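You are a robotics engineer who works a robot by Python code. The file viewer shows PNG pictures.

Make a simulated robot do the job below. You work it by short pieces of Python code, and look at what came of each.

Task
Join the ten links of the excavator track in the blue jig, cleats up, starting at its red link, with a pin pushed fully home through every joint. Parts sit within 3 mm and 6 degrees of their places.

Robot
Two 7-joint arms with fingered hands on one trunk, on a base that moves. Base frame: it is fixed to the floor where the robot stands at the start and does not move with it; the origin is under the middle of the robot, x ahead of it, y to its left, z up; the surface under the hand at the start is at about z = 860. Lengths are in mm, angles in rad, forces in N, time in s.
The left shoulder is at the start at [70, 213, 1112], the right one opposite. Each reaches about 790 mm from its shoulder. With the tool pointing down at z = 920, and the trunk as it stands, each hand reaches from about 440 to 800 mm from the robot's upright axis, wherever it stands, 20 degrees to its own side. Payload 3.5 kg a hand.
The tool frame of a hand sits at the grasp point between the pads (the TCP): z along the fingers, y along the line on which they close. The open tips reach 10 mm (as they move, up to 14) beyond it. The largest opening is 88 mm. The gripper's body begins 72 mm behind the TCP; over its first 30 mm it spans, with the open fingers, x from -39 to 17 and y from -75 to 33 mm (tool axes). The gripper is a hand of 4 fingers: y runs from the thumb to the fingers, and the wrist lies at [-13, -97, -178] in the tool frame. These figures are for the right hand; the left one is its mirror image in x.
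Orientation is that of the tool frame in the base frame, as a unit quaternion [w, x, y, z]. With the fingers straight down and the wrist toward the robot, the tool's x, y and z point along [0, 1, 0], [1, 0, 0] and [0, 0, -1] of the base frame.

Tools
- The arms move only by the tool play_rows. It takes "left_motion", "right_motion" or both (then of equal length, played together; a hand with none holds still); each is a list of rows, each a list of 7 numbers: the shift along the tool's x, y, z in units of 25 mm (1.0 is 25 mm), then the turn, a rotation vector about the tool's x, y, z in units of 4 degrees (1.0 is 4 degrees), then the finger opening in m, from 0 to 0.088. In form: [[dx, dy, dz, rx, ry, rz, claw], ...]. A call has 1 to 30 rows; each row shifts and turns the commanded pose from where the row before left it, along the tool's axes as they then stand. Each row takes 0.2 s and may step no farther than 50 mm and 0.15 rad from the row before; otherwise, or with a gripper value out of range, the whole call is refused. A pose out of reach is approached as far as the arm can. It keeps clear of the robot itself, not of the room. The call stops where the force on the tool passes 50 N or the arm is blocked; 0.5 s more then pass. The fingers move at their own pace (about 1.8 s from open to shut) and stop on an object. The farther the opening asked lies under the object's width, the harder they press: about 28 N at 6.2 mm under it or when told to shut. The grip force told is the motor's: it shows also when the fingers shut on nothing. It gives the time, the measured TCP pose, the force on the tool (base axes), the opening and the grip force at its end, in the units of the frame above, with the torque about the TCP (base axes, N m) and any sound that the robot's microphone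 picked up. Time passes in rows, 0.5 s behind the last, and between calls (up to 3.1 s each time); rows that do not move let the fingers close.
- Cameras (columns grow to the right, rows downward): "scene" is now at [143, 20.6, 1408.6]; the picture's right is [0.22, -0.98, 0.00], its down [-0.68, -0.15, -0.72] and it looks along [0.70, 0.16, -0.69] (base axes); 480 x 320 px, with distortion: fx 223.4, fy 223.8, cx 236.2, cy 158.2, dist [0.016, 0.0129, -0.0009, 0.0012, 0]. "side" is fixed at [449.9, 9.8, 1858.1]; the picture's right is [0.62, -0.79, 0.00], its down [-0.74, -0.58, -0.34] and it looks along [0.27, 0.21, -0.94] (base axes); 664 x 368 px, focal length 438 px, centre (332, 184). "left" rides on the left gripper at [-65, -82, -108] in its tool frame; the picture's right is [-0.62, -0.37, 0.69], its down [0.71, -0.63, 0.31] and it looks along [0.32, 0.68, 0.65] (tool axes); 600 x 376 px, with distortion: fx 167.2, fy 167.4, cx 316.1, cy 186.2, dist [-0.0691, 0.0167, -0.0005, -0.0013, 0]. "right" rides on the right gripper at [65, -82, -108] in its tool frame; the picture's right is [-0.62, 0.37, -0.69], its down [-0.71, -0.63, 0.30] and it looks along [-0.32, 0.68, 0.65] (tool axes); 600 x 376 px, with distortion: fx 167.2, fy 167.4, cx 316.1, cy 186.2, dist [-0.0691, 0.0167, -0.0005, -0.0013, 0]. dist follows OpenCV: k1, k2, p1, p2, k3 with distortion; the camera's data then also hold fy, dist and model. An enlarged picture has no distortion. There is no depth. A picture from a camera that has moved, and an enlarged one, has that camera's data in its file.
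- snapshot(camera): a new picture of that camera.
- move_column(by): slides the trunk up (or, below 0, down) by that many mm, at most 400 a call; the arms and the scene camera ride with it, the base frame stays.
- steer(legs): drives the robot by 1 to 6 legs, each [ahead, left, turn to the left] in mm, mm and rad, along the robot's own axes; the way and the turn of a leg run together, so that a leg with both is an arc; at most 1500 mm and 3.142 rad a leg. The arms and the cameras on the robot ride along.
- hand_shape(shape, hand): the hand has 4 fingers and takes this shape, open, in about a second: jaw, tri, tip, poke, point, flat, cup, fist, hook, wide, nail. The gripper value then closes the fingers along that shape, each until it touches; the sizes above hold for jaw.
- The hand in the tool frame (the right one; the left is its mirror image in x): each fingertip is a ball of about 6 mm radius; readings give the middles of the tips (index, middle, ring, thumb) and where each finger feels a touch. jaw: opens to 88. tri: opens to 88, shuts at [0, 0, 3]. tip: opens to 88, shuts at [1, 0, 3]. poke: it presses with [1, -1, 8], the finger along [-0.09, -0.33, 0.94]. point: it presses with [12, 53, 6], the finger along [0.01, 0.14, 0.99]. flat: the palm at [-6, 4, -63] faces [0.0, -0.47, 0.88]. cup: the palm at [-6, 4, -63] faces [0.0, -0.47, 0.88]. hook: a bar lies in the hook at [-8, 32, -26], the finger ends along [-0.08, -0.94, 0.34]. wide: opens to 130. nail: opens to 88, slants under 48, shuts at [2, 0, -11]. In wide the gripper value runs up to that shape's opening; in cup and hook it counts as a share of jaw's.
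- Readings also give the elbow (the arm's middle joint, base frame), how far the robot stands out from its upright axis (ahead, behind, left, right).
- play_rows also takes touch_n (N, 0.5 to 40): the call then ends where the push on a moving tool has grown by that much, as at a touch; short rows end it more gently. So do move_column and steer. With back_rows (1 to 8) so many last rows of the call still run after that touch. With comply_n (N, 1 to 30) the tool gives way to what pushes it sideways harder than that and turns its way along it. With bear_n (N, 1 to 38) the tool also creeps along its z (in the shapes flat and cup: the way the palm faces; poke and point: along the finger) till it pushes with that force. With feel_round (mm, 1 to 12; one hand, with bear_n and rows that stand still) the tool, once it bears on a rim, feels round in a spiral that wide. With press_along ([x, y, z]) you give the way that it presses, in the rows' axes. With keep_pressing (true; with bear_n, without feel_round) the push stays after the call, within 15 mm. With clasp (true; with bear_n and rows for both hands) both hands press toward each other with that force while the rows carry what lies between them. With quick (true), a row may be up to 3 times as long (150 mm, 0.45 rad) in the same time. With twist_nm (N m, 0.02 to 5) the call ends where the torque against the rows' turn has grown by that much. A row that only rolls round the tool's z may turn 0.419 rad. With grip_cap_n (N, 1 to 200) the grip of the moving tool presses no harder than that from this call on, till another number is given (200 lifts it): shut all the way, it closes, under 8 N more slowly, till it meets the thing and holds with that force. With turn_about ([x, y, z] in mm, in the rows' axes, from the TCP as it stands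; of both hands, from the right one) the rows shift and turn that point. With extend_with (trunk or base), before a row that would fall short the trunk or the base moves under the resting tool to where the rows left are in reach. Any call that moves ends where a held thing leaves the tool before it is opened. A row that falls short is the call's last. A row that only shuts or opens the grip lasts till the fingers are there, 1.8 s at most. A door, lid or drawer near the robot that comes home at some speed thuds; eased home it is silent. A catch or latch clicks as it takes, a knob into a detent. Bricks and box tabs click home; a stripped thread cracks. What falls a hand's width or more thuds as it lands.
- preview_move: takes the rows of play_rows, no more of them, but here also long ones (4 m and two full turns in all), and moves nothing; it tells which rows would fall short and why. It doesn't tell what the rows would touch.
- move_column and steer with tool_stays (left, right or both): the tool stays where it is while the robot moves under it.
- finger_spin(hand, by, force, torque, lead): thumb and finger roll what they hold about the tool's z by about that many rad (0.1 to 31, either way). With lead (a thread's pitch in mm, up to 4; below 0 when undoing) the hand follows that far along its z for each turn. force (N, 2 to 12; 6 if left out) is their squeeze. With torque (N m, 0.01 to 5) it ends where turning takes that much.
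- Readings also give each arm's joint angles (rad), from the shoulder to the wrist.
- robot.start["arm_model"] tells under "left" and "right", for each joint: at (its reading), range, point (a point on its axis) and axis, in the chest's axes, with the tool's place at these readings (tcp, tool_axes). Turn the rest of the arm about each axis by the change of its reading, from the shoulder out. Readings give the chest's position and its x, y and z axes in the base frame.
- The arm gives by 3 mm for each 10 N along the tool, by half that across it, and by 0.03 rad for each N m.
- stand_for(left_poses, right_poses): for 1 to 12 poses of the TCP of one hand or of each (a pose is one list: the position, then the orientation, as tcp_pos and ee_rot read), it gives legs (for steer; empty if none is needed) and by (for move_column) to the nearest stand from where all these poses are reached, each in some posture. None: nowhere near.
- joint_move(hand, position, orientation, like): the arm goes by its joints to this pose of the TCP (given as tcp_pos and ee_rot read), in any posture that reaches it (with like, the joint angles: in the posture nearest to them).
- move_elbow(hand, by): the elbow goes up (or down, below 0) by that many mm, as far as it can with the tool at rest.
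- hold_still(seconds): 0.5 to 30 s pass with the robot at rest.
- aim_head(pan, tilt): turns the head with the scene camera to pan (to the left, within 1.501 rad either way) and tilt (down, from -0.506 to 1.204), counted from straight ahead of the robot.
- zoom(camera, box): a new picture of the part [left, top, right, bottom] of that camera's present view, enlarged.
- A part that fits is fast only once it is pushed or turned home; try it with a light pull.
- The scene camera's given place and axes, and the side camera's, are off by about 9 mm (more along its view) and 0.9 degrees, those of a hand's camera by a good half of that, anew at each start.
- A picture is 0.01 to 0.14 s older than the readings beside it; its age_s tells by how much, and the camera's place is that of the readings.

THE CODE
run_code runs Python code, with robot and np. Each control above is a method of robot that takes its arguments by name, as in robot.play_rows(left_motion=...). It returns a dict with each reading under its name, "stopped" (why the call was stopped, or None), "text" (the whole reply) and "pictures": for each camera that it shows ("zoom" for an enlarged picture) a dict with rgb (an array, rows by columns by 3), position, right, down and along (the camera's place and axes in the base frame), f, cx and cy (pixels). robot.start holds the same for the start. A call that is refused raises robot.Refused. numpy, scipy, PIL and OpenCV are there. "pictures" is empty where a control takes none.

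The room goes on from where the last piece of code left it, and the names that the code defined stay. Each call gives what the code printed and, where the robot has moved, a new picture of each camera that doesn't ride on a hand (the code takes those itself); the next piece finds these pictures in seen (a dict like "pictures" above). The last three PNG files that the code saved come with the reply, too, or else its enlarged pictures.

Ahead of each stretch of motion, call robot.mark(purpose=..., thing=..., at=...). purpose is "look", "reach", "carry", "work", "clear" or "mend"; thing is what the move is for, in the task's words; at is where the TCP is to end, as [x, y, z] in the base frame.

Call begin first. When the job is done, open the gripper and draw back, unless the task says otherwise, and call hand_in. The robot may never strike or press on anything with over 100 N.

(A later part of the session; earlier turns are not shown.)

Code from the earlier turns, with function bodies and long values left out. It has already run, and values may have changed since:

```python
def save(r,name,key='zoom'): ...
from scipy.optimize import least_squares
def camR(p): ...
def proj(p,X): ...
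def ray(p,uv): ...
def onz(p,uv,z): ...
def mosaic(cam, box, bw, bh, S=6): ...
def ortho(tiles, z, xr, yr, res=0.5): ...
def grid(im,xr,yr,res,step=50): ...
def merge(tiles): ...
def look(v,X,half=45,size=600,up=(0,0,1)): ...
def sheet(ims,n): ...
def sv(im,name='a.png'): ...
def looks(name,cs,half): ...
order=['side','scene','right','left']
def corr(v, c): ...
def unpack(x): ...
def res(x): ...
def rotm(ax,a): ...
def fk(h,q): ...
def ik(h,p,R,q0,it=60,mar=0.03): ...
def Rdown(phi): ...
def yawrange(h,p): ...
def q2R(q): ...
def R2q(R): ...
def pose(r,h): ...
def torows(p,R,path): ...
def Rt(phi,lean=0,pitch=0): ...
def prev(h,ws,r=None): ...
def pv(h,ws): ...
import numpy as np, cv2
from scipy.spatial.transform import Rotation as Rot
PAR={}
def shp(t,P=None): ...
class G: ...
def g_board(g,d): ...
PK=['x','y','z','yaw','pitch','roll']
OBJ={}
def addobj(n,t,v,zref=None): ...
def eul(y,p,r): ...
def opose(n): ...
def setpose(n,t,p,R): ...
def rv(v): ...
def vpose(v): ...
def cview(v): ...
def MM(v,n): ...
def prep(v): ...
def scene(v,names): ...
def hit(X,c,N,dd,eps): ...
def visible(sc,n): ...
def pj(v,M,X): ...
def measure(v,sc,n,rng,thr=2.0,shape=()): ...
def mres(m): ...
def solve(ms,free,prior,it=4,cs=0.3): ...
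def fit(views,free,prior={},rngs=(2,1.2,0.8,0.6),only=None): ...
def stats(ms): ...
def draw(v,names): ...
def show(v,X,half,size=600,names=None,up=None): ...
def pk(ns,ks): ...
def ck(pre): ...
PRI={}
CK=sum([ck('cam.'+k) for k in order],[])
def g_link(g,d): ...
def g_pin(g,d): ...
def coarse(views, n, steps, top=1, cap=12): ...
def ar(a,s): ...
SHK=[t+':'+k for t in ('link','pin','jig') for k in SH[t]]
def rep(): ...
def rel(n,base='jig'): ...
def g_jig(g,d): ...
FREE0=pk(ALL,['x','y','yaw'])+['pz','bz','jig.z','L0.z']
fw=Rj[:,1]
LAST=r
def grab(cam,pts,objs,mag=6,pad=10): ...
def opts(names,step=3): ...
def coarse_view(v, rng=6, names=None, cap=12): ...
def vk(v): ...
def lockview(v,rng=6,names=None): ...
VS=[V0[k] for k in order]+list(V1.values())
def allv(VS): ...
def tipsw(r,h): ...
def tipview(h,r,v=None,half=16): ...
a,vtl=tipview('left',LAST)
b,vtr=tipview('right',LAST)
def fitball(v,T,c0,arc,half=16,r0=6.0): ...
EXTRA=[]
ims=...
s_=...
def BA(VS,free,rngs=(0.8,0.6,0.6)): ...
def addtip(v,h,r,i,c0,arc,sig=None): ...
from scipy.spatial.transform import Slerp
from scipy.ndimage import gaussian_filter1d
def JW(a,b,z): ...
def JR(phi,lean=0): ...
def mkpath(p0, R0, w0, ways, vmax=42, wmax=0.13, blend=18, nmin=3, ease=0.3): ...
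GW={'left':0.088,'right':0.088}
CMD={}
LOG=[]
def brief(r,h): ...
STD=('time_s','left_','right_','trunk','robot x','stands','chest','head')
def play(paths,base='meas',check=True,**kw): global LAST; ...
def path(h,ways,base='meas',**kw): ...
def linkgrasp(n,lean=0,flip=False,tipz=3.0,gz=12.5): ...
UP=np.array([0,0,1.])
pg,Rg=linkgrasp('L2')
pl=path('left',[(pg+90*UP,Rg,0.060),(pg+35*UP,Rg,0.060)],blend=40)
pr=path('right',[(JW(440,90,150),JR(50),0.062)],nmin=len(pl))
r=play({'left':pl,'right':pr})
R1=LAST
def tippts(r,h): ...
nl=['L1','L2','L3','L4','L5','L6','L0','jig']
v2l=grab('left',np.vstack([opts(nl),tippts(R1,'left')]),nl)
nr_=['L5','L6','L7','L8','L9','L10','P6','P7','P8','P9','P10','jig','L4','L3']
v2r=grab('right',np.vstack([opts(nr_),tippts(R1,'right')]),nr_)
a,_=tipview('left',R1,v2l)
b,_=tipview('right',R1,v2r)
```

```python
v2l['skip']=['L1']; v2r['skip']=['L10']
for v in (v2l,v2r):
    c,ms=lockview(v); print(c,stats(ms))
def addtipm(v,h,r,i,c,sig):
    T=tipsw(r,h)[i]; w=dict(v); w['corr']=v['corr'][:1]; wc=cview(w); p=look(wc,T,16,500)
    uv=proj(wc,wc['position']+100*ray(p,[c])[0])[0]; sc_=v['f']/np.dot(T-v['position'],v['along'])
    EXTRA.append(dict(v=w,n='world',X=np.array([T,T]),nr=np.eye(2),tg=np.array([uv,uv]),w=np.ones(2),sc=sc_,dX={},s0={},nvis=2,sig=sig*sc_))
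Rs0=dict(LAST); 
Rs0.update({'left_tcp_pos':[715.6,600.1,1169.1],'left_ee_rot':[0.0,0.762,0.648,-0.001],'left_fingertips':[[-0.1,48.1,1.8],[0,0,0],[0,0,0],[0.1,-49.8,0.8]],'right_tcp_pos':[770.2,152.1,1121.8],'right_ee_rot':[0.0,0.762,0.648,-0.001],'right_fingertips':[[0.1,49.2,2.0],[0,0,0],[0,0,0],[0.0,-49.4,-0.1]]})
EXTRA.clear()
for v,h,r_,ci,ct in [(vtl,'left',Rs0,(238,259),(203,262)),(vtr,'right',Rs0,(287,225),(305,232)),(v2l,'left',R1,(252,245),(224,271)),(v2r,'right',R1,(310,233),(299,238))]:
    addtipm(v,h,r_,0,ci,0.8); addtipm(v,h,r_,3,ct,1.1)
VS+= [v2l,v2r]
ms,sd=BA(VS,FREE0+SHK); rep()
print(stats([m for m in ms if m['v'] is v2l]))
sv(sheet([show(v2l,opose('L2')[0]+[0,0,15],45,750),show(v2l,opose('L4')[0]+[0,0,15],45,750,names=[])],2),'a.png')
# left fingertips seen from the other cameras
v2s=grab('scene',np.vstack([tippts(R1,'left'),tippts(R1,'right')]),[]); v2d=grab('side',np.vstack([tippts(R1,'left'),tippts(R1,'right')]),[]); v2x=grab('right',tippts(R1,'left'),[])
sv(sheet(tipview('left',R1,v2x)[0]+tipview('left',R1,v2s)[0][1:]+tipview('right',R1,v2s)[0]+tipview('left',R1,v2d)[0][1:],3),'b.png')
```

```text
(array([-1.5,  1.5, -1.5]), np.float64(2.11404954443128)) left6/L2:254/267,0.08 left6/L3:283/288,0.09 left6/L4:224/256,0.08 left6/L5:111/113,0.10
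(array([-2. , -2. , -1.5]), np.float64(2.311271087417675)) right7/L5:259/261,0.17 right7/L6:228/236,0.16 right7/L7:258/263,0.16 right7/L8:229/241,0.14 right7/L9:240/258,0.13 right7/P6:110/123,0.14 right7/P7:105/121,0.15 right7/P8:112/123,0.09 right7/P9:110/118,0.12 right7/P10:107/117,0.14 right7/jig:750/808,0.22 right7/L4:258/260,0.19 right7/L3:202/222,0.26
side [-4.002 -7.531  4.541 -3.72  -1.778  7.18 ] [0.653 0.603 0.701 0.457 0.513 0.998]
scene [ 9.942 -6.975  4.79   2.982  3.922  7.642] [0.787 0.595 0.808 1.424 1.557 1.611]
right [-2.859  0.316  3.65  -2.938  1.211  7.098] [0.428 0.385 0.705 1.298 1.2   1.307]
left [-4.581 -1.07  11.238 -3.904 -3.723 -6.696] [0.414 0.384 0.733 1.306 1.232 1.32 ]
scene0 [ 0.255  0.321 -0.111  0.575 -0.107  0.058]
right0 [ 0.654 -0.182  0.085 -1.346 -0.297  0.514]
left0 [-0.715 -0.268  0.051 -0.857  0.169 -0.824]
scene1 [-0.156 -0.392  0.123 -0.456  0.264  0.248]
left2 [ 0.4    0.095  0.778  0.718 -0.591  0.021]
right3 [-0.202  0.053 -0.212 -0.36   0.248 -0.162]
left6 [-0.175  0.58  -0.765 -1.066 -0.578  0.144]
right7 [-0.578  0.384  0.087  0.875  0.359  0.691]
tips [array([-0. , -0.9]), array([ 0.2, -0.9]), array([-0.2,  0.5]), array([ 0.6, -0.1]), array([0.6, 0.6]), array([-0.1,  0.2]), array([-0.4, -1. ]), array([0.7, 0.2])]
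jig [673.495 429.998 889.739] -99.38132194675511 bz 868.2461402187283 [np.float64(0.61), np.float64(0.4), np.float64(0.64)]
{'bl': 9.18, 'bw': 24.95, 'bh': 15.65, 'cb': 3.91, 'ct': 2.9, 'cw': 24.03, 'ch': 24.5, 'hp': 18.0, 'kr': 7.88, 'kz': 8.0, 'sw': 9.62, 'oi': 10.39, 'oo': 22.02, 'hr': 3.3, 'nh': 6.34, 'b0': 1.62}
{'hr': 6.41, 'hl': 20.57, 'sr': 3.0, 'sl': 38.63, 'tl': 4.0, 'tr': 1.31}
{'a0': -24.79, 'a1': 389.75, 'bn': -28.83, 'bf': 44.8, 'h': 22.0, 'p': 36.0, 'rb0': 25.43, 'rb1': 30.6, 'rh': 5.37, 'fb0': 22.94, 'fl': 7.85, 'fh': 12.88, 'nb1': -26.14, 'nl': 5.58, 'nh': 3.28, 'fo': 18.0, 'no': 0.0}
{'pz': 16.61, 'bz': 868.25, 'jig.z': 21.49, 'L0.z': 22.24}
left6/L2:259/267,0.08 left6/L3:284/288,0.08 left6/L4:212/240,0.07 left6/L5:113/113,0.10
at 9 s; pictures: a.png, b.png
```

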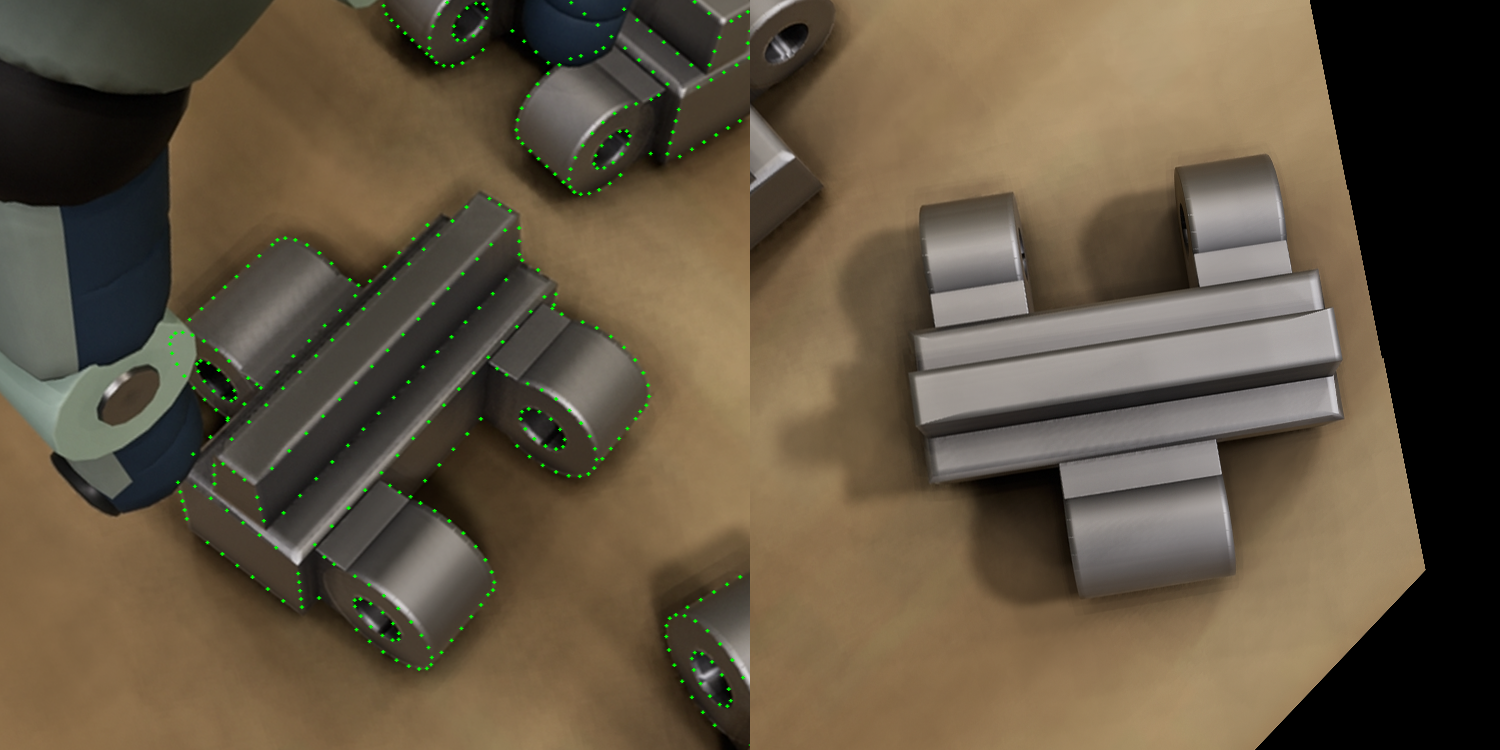

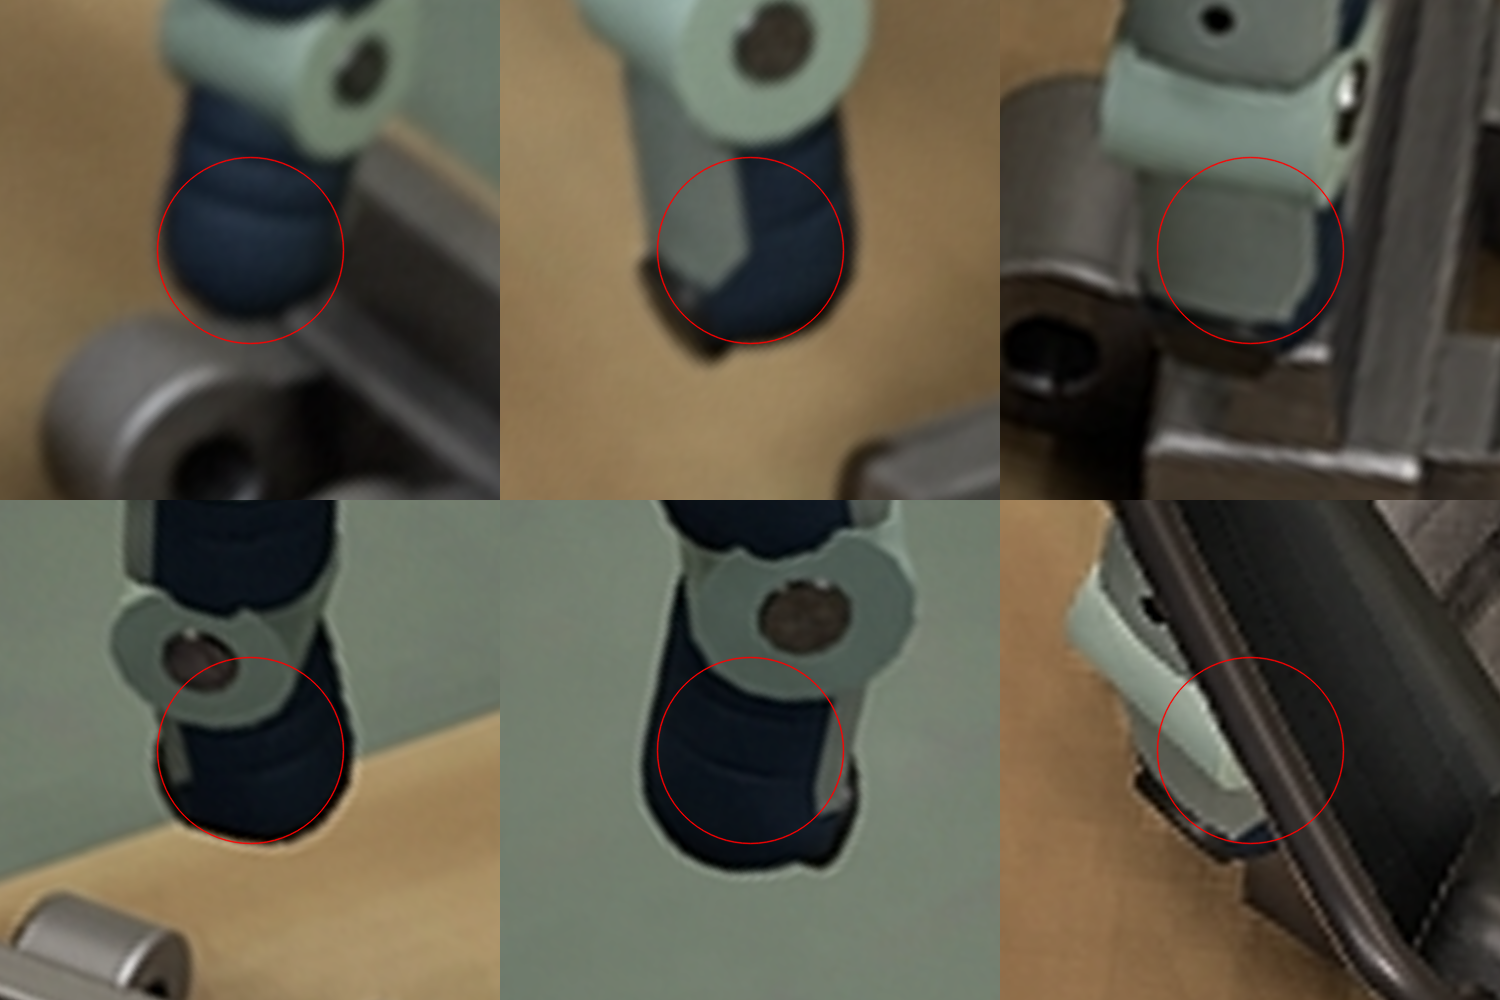

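```python
def truepose(v,r):
    h=v['cam']; p,R=pose(r,h); w=dict(v); w['corr']=v['corr'][:1]
    p1,R1_=vpose(w); p2,R2_=vpose(v); D=R2_.T@R1_
    return p2+D@(p-p1),D@R
def relpath(h,cur,ways,**kw):
    # ways are given in the true frame, cur is the true pose now; returns a path on the commanded pose
    pc,Rc=CMD[h]; D=Rc@cur[1].T
    pa=mkpath(cur[0],cur[1],GW[h],ways,**kw)
    return [(pc+(p-cur[0]),D@R,w) for p,R,w in pa]
cur=truepose(v2l,R1); print(cur[0],pose(R1,'left')[0])
pg,Rg=linkgrasp('L2',tipz=3.5,gz=12.3); print(pg)
pa=relpath('left',cur,[(pg+15*UP,Rg,0.060),(pg,Rg,0.060)],vmax=12,blend=6)
pa+=[(pa[-1][0],pa[-1][1],0.060)]
r=play({'left':pa},base='cmd')
v3=grab('left',np.vstack([opts(['L2','L3']),tippts(r,'left')]),['L2','L3','L4','L1'],pad=6); v3['skip']=['L1']
c,ms=lockview(v3,4); print(c,stats(ms))
cur=truepose(v3,r); p,R=opose('L2'); print('tcp in link',R.T@(cur[0]-p),np.degrees(Rot.from_matrix(Rg.T@cur[1]).as_rotvec()), 'by reading',R.T@(pose(r,'left')[0]-p))
v3r=grab('right',np.vstack([opts(['L2']),tippts(r,'left')]),['L2'])
sv(sheet([show(v3,p+[0,0,15],50,750),show(v3r,p+[0,0,15],50,750,names=[])],2),'a.png')
```

```text
[863.651 401.215 916.17 ] [864.6 400.9 915.7]
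[863.077 399.381 884.046]
left t=10.6 stop=None tcp(jig)=[  0.4 191.6  -6.5] F(jig)=[ 0.2 -0.2 -0.2] T=[-0.02 -0.01  0.02] w=62.8 grip=0.1 tips=[[-0.5, 36.2, 4.3], [-0.5, -36.2, 2.8]] err=[-0.1 -1.9 -1.1] [ 0.09  0.24 -0.22]
   >> ["left joints allow a turn about the tool's z of: [1.92, -0.873]"]
(array([-0.5, -0.5,  0. ]), np.float64(2.083307396633993)) left11/L2:246/263,0.09 left11/L3:265/267,0.07 left11/L4:54/63,0.08
tcp in link [ 0.927 -0.346 15.278] [-0.208 -0.015  0.03 ] by reading [ 0.911 -0.683 14.954]
at 11 s; pictures: scene, side, a.png
```

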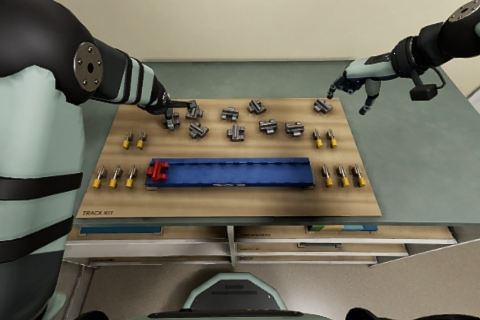

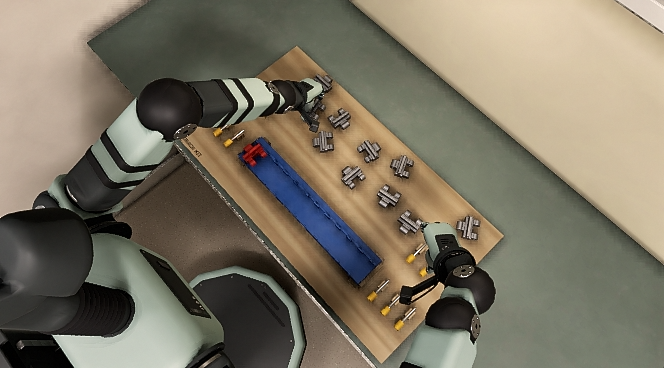

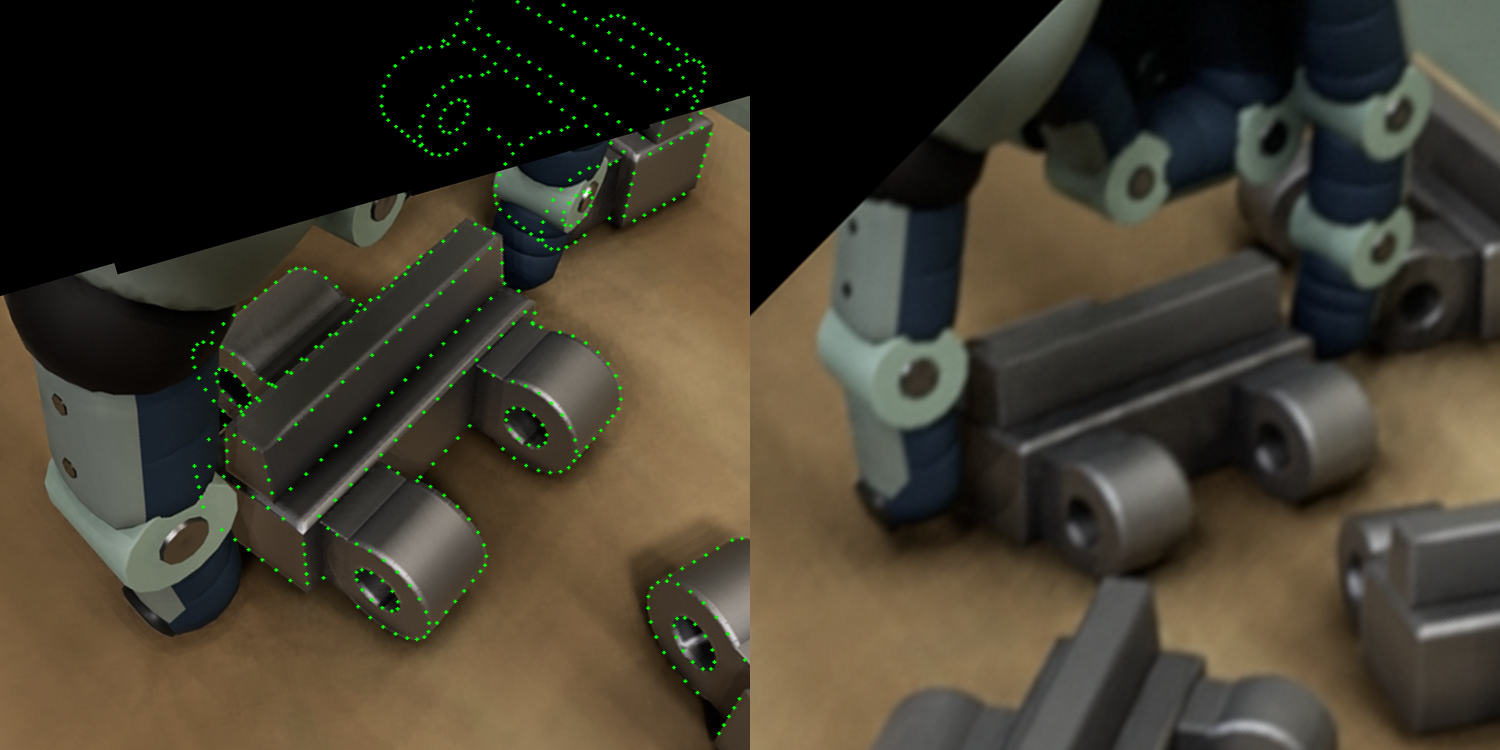

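```python
def grip(h,w,n=1,**kw): return play({h:[(CMD[h][0],CMD[h][1],w)]*n},base='cmd',check=False,**kw)
r=grip('left',0.042); print(r['text'])
v4=grab('left',np.vstack([opts(['L2','L3']),tippts(r,'left')]),['L2','L3','L4'],pad=6)
c,ms=lockview(v4,3,names=['L3','L4']); print(c,stats(ms))
def fitobj(views,n,steps=None,free=PK,rngs=(1.5,1,0.7,0.5,0.4)):
    if steps: coarse(views,n,steps)
    ms,sd=fit(views,[n+'.'+k for k in free],{},rngs=rngs,only=[n]); return ms
def inhand(n,cur):
    p,R=opose(n); return cur[1].T@(p-cur[0]),cur[1].T@R
p_old=opose('L2')
ms=fitobj([v4],'L2',[ar(2,0.5),ar(2,0.5),ar(1,0.5),[0],[0],ar(0.04,0.02)]); print(stats(ms))
p,R=opose('L2'); print('moved',p_old[1].T@(p-p_old[0]),np.degrees(Rot.from_matrix(p_old[1].T@R).as_rotvec()))
cur=truepose(v4,r); H_=inhand('L2',cur); print(H_[0],H_[1])
sv(show(v4,p+[0,0,15],50,750),'a.png')
```

```text
left t=11.9 stop=None tcp(jig)=[  0.4 191.7  -6.5] F(jig)=[ 1.1 -0.   0.5] T=[ 0.02 -0.01 -0.02] w=39.6 grip=9.7 tips=[[-0.8, 26.5, 3.1], [0.0, -28.8, 2.7]] err=[ 0.  -1.8 -1.1] [ 0.09  0.24 -0.38]
   >> ['left_touch: [[-0.7, 23.4, 2.6], -, -, [0.4, -25.6, 2.8]]', "left joints allow a turn about the tool's z of: [1.92, -0.873]"]
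time_s: 11.9
left_tcp_pos: [862.6, 398.3, 883.2]
left_ee_rot: [0.0, 0.668, 0.744, 0.001]
left_ft_force: [-0.2, -1.1, 0.5]
left_mean force: [0.27, 0.05, -0.05]
left_wrist_torque: [-0.01, -0.02, -0.02]
left_gripper_width: 39.6
left_finger_force: 9.7
left_shape: tip
left_fingertips: [[-0.8, 26.5, 3.1], [6.3, -3.1, -43.7], [19.8, -5.8, -50.2], [0.0, -28.8, 2.7]]
left_touch: [[-0.7, 23.4, 2.6], -, -, [0.4, -25.6, 2.8]]
left_joint angles: [2.283, -0.211, -0.051, 1.644, 0.091, -0.037, 0.421]
left_elbow: [559.3, 416.9, 1279.7]
right_tcp_pos: [692.4, -19.5, 1038.3]
right_ee_rot: [-0.001, 0.417, 0.909, -0.001]
right_ft_force: [-0.4, 0.0, 0.2]
right_mean force: [-0.15, 0.08, 0.13]
right_wrist_torque: [0.04, 0.0, 0.02]
right_gripper_width: 63.1
right_finger_force: 0.1
right_shape: tip
right_fingertips: [[0.4, 37.8, 3.8], [-7.9, -2.7, -38.7], [-21.3, -5.6, -46.3], [-0.2, -38.1, 2.3]]
right_joint angles: [2.74, 0.761, 0.337, 1.78, 0.368, -0.637, -1.274]
right_elbow: [345.9, -120.3, 1305.3]
left joints allow a turn about the tool's z of: [1.92, -0.873]
trunk travel left (down, up): [-675.0, 165.0]
robot x, y, heading: [233.5, 317.0, -0.165]
stands out: [655.0, 265.0, 275.0, 487.0]
chest position: [235.2, 311.5, 1110.8]
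chest axes: [[0.9872, -0.1597, -0.0034], [0.1597, 0.9872, 0.0011], [0.0032, -0.0016, 1.0]]
head pan, tilt: [0.0, 1.0]
(array([ 0.  , -0.5 ,  0.75]), np.float64(1.8825958259367634)) left13/L3:265/267,0.07 left13/L4:54/63,0.07
left13/L2:219/263,0.09
moved [0.547 0.007 0.151] [ 0.073  0.027 -0.533]
[ 0.53   0.279 15.068] [[-1.    -0.006 -0.002]
 [-0.006  1.     0.003]
 [ 0.002  0.003 -1.   ]]
at 12 s; pictures: scene, side, a.png
```

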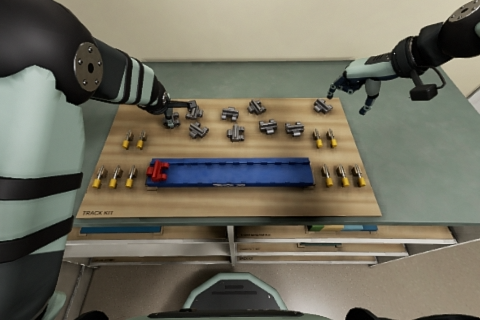

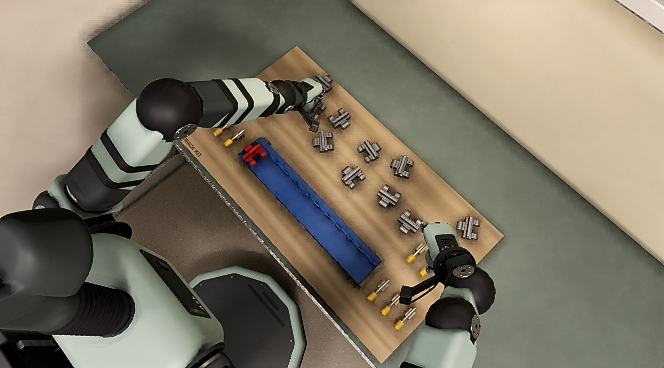

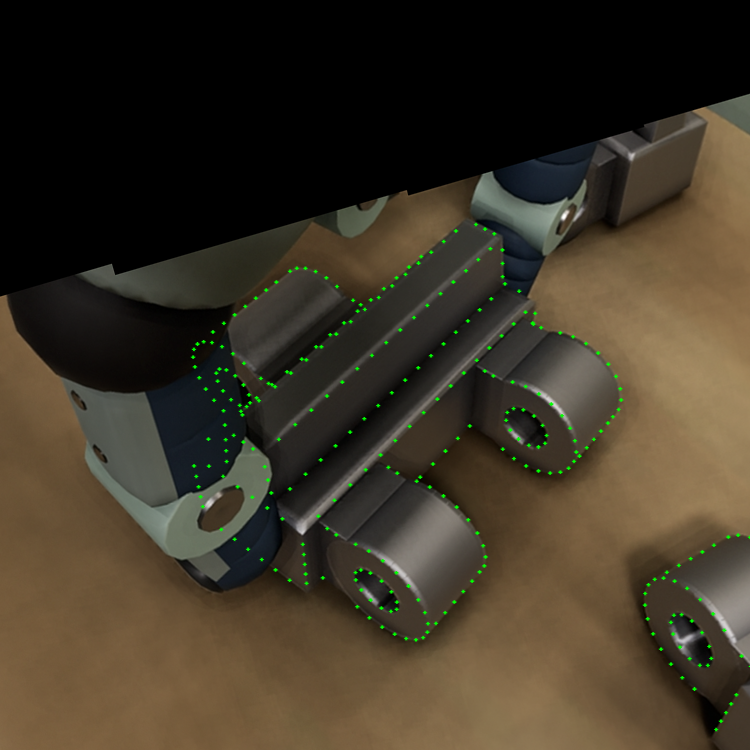

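```python
def tcp_for(H,p,R):
    Rt_=R@H[1].T; return p-Rt_@H[0],Rt_
def slot(k,dz=0,da=0,db=-0.15):
    return JW(36*k+da,db,0.75+dz),opose('jig')[1]
def follow(n,H,r,h):
    p,R=pose(r,h); setpose(n,OBJ[n]['type'],p+R@H[0],R@H[1])
H_=(np.array([0.9,0.3,15.2]),np.diag([-1.,1,-1]))
ph,Rh=tcp_for(H_,*slot(1,20)); 
robot.mark(purpose='carry',thing='link',at=[float(x) for x in tcp_for(H_,*slot(1))[0]])
top=ph[2]+20
pa=relpath('left',cur,[(np.r_[cur[0][:2],top],cur[1],0.042),(np.r_[ph[:2],top],Rh,0.042),(ph,Rh,0.042)],vmax=32,blend=20)
print(len(pa))
r=play({'left':pa},base='cmd')
follow('L2',H_,r,'left')
def near(k,n=3):
    return np.array([JW(36*k+a,b,z) for a in np.arange(-50,36*n,12) for b in (-30,-10,10,30,45) for z in (0,14)])
v5=grab('left',np.vstack([opts(['L2','L0']),near(1)]),['L2','L0','jig'],pad=6)
sv(sheet([show(v5,JW(36,0,15),70,750),show(v5,JW(80,0,0),90,750)],2),'a.png'); sv(v5['raw']['rgb'],'b.png')
```

```text
13
left t=15.0 stop=None tcp(jig)=[35.3 -0.9 37.2] F(jig)=[ 0.8  0.3 -0.9] T=[-0.02  0.01  0.03] w=43.9 grip=8.1 tips=[[0.1, 27.2, 4.2], [0.7, -30.1, 2.8]] err=[-1.6 -2.   0.4] [-0.19  0.24  0.11]
   >> ['left_touch: [[0.0, 23.3, 3.6], -, -, [-0.2, -26.2, 3.3]]', "left joints allow a turn about the tool's z of: [3.316, -0.175]"]
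at 15 s; pictures: scene, side, a.png, b.png
```

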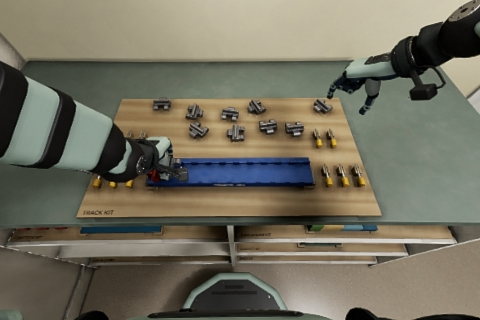

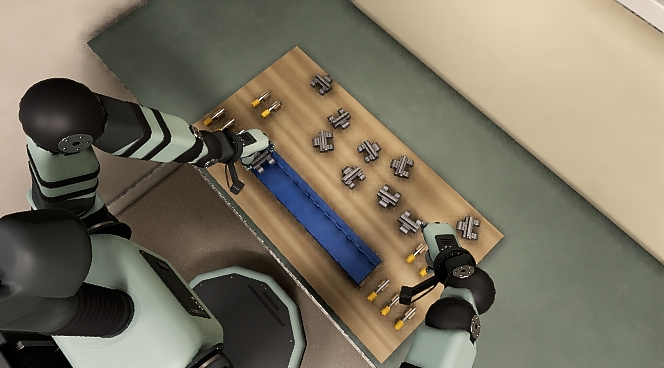

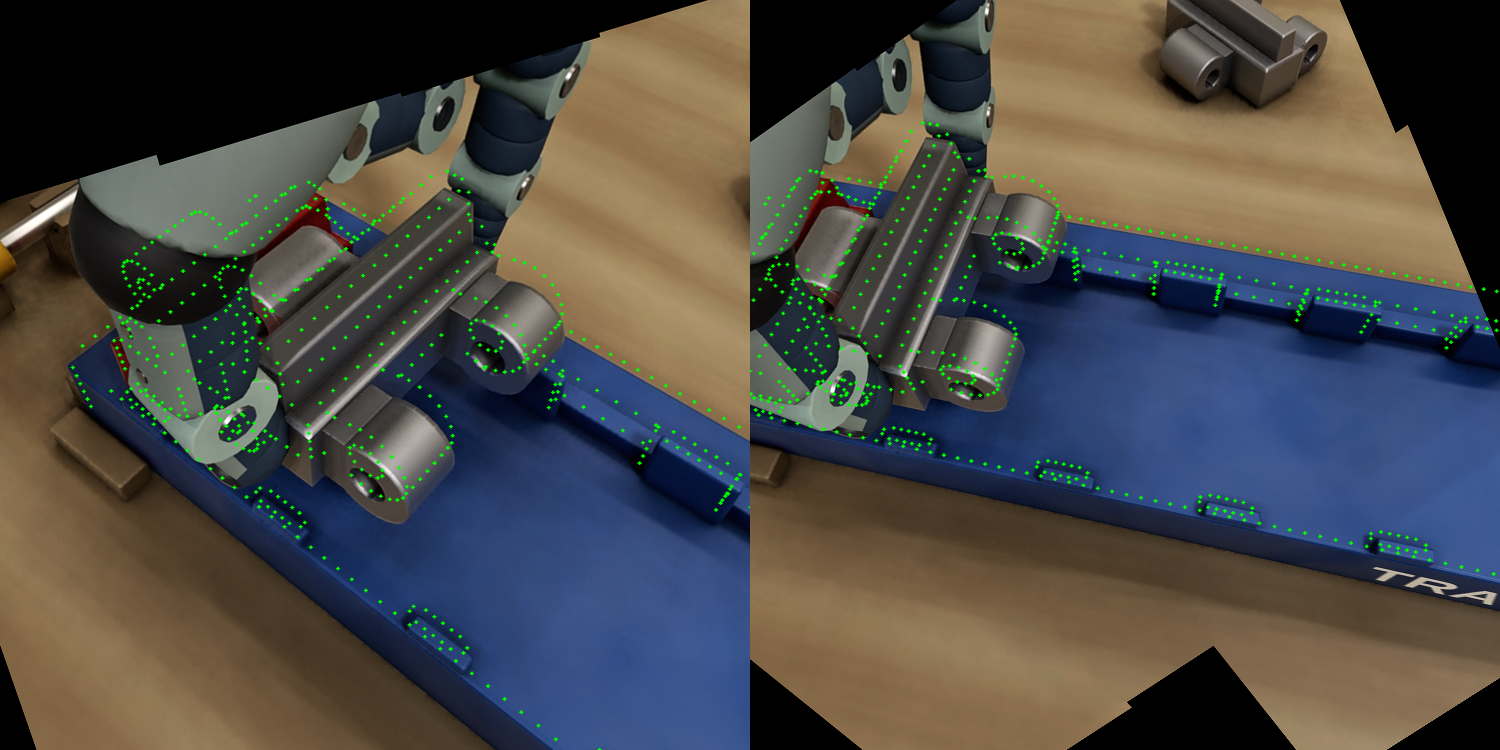

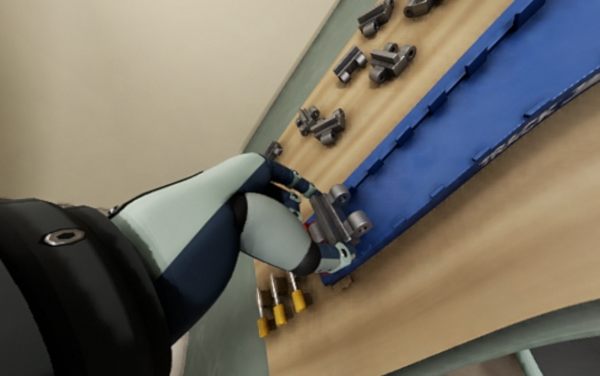

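```python
def handcaps(r,h):
    # capsules (world) that cover thumb, index, curled fingers and palm
    p,R=pose(r,h); T=np.array(r[h+'_fingertips']); s=1 if h=='left' else -1; it,th=T[0],T[3]
    yt=th[1]; yi=it[1]; f=np.clip((-yt-7)/22,0,2)
    C=[(th,th+[0,-1-6*(1-f),-12],8.5),(th+[0,-2-6*(1-f),-13],th+[0,-2-6*(1-f),-14],11.5),(th+[0,-2-6*(1-f),-14],np.array([0,-30-3*f,-38]),10.5),(np.array([2*s,-33-3*f,-48]),np.array([8*s,-40,-85]),19),
       (it,it+[0,3+4*(1-f),-12],7.5),(it+[0,3+4*(1-f),-13],np.array([-3*s,30+6*f,-38]),10),(np.array([-3*s,30+6*f,-38]),np.array([-3*s,18,-75]),12),
       (T[1],T[1]+[0,25,8],11),(T[2],T[2]+[0,25,8],11),(np.array([10*s,5,-70]),np.array([12*s,-50,-125]),30),(np.array([13*s,-50,-125]),np.array([13*s,-97,-178]),36)]
    return [(R@a+p,R@b+p,rr) for a,b,rr in C]
_visible=visible
def capvis(Xw,c,caps):
    ok=np.ones(len(Xw),bool); D=c-Xw; L=np.linalg.norm(D,axis=1); D=D/L[:,None]
    for a,b,rr in caps:
        for t in np.linspace(0,1,max(2,int(np.linalg.norm(b-a)/rr*2.5)+1)):
            q=a+(b-a)*t-Xw; s=np.clip((q*D).sum(1),0,L); ok&=np.linalg.norm(q-D*s[:,None],axis=1)>rr
    return ok
_scene=scene
def scene(v,names):
    sc=_scene(v,names)
    for o in sc.values(): o['caps']=v.get('caps',[]); o['cw']=vpose(v)[0]
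    return sc
def visible(sc,n):
    o=sc[n]; vis=_visible(sc,n)
    if o['caps']: vis&=capvis(o['P']@o['R'].T+o['p'],o['cw'],o['caps'])
    return vis
_grab=grab
def grab(cam,pts,objs,**kw):
    v=_grab(cam,pts,objs,**kw); v['r']=LAST; v['caps']=sum([handcaps(LAST,h)[:(9 if h==cam else 11)] for h in ('left','right')],[]); return v
def show(v,X,half,size=600,names=None,up=None):
    w=cview(v); p=look(w,X,half,size,up=up or (tuple(fw) if v['name'].startswith('side') else (0,0,1))); p['corr']=[]; p['caps']=v.get('caps',[])
    return draw(p,names if names is not None else v['objs'])
v5['caps']=handcaps(LAST,'left')[:9]; v5['r']=LAST
ob=['L2','L0','jig']
ex=[grab(k,np.vstack([opts(['L2','L0']),near(1,5)]),ob,pad=5) for k in ('scene','side','right')]
for v in [v5]+ex:
    c,ms=lockview(v,4,names=['jig']); print(c,stats(ms),np.array([PAR[c] for c in vk(v)])*[1,1,1,1e3,1e3,1e3])
print(coarse([v5]+ex,'L2',[ar(4,1),ar(3,1),ar(5,1),ar(0.06,0.03),ar(0.12,0.04),ar(0.04,0.04)]))
ms=fitobj([v5]+ex,'L2'); print(stats(ms),rel('L2'))
sv(sheet([show(v,JW(36,0,25),55,650) for v in [v5]+ex],2),'a.png')
```

```text
(array([-1.5,  0. ,  2. ]), np.float64(2.5179773538933485)) left14/jig:272/278,0.08 [-1.741  0.682  1.529  3.257  0.157 -1.719]
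(array([ 0. , -0.5, -1. ]), np.float64(1.9613643384284343)) scene15/jig:629/636,0.14 [-0.601 -0.418 -0.048 -0.507  0.966  0.191]
(array([0., 0., 0.]), np.float64(2.0044437311286742)) side16/jig:505/513,0.10 [ 0.343 -1.847 -0.608 -1.79  -0.263 -0.169]
(array([-1., -1.,  1.]), np.float64(2.3294601903131364)) right17/jig:433/465,0.15 [-2.06  -0.11   1.26   1.941  1.779  1.93 ]
(array([ 1., -1., -1.,  0.,  0.,  0.]), np.float64(1.9204526016306664))
left14/L2:174/181,0.08 scene15/L2:122/156,0.12 side16/L2:176/196,0.15 right17/L2:104/124,0.27 [34.725 -1.157 19.653  0.035  0.167 -1.031]
at 15 s; pictures: a.png
```

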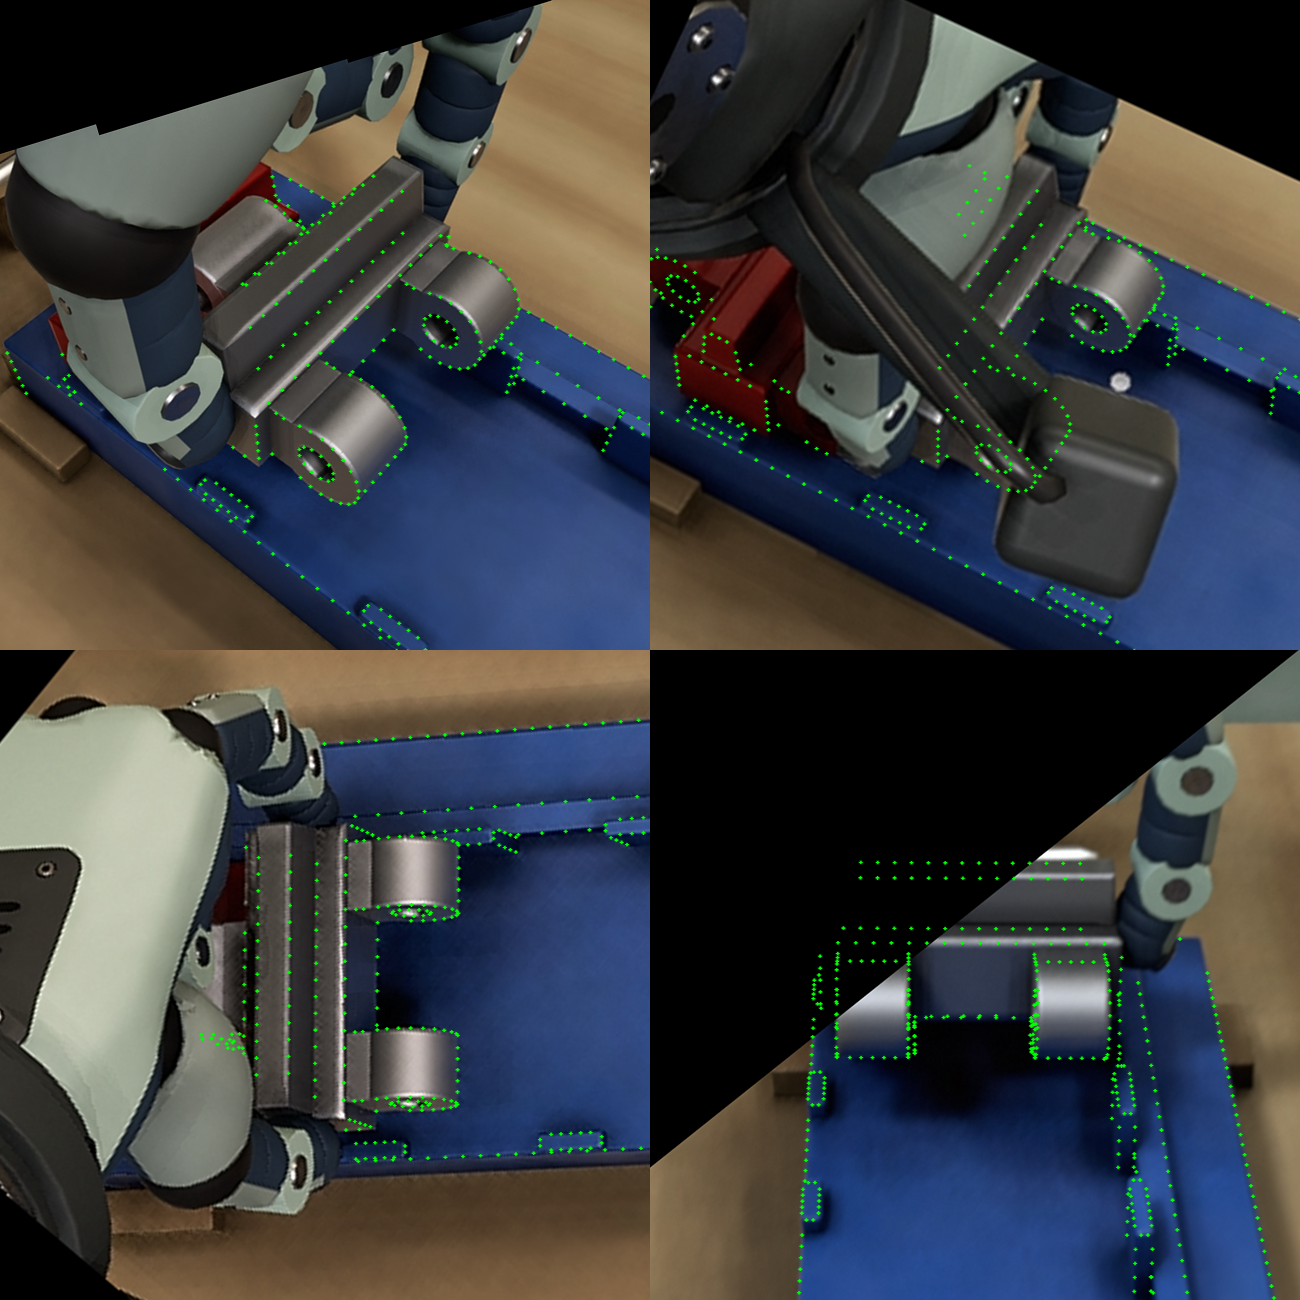

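```python
def moveobj(h,n,goals,w=None,tail=0,**kw):
    # bring held object n (as last measured) through the goal poses, relative to the commanded pose
    p,R=opose(n); cur=pose(LAST,h); H=(cur[1].T@(p-cur[0]),cur[1].T@R)
    pa=relpath(h,cur,[(*tcp_for(H,*g),w or GW[h]) for g in goals],**kw); return pa+[pa[-1]]*tail,H
def seeheld(h,n,H,k,others,cams=None,pic=True,steps=None,pts=None,half=55):
    follow(n,H,LAST,h); ob=[n,'jig']+others; o='right' if h=='left' else 'left'; vs=[]
    for c in (cams or [h,'side','scene']):
        v=grab(c,np.vstack([opts([n]),near(k,3 if c==h else 4)]) if pts is None else pts,ob,pad=5); cc,ms=lockview(v,4 if c==h else 3,names=['jig']+others); vs.append(v)
    coarse(vs,n,steps or [ar(3,1),ar(3,1),ar(3,1),ar(0.03,0.03),ar(0.04,0.04),ar(0.03,0.03)])
    ms=fitobj(vs,n); print(stats(ms)); print(n,'in jig',rel(n))
    if pic: sv(sheet([show(v,opose(n)[0]+[0,0,8],half,600) for v in vs],len(vs) if len(vs)<4 else 2),'a.png')
    return vs
pa,H=moveobj('left','L2',[slot(1,17.0)],vmax=3,nmin=2,ease=0)
r=play({'left':pa},base='cmd',check=False)
vs=seeheld('left','L2',H,1,['L0'])
ms=fitobj(vs[:1],'L2'); print('hand camera only',rel('L2')); ms=fitobj(vs,'L2')
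```

```text
left t=15.9 stop=None tcp(jig)=[36.1  0.5 34.8] F(jig)=[-0.5 -1.1 -1.3] T=[0.01 0.04 0.  ] w=43.9 grip=8.3 tips=[[0.3, 27.1, 2.7], [0.7, -30.1, 2.8]] err=[-2.1 -1.3 -0.1] [-0.14  0.09  0.14]
   >> ['left_touch: [[0.3, 23.3, 3.1], -, -, [-0.5, -25.5, 2.5]]', "left joints allow a turn about the tool's z of: [3.316, -0.175]"]
left18/L2:181/184,0.08 side19/L2:180/205,0.12 scene20/L2:128/159,0.14
L2 in jig [36.264  0.572 18.86   0.536 -0.132  0.412]
hand camera only [36.385  0.418 19.087  0.571  0.037  0.363]
at 16 s; pictures: scene, side, a.png
```

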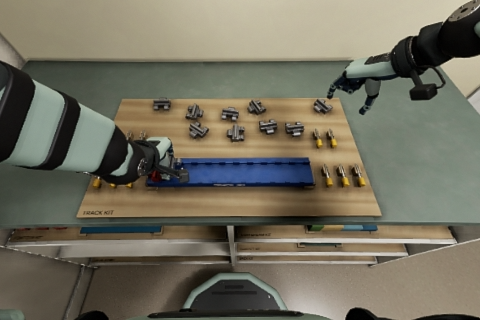

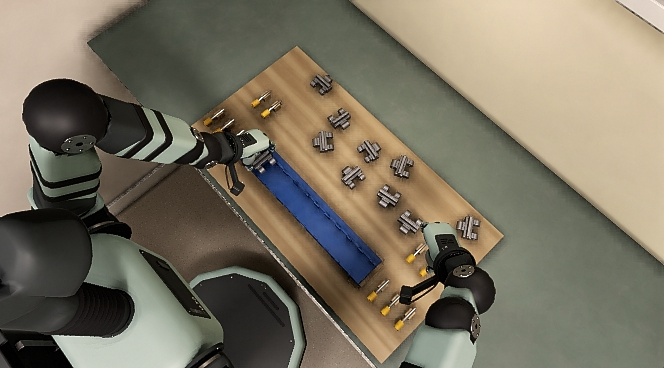

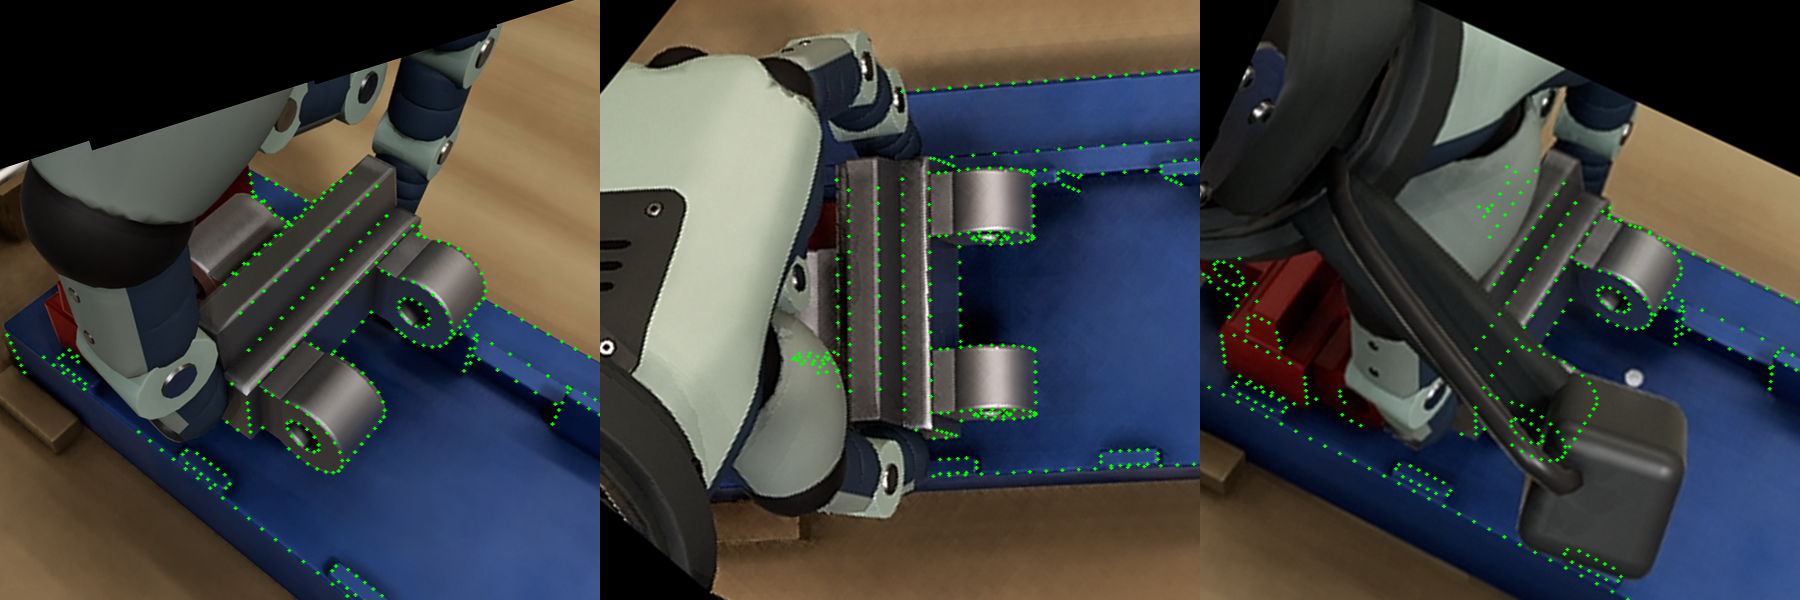

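```python
pa1,H=moveobj('left','L2',[slot(1,17.2)],vmax=3,nmin=1,ease=0)
def down(h,pa,dz,step=4):
    p,R,w=pa[-1]; n=int(np.ceil(dz/step)); return pa+[(p-UP*dz*(i+1)/n,R,w) for i in range(n)]
r=play({'left':down('left',pa1,18.5)},base='cmd',check=False,touch_n=4)
vs=seeheld('left','L2',H,1,['L0'])
```

```text
left t=17.4 stop=None tcp(jig)=[37.   0.1 15.9] F(jig)=[ 0.9 -0.5  1.2] T=[ 0.02 -0.01 -0.04] w=43.5 grip=8.2 tips=[[0.3, 27.5, 2.0], [0.0, -29.9, 1.7]] err=[-1.  -1.1  0.4] [-0.3  -0.01  0.1 ]
   >> ['left_touch: [[0.2, 24.2, 3.4], -, -, [-0.4, -25.8, 2.6]]', "left joints allow a turn about the tool's z of: [3.316, -0.175]"]
left21/L2:177/181,0.11 side22/L2:164/178,0.11 scene23/L2:123/158,0.20
L2 in jig [36.276 -0.54   0.522  0.67  -0.329 -0.034]
at 17 s; pictures: scene, side, a.png
```

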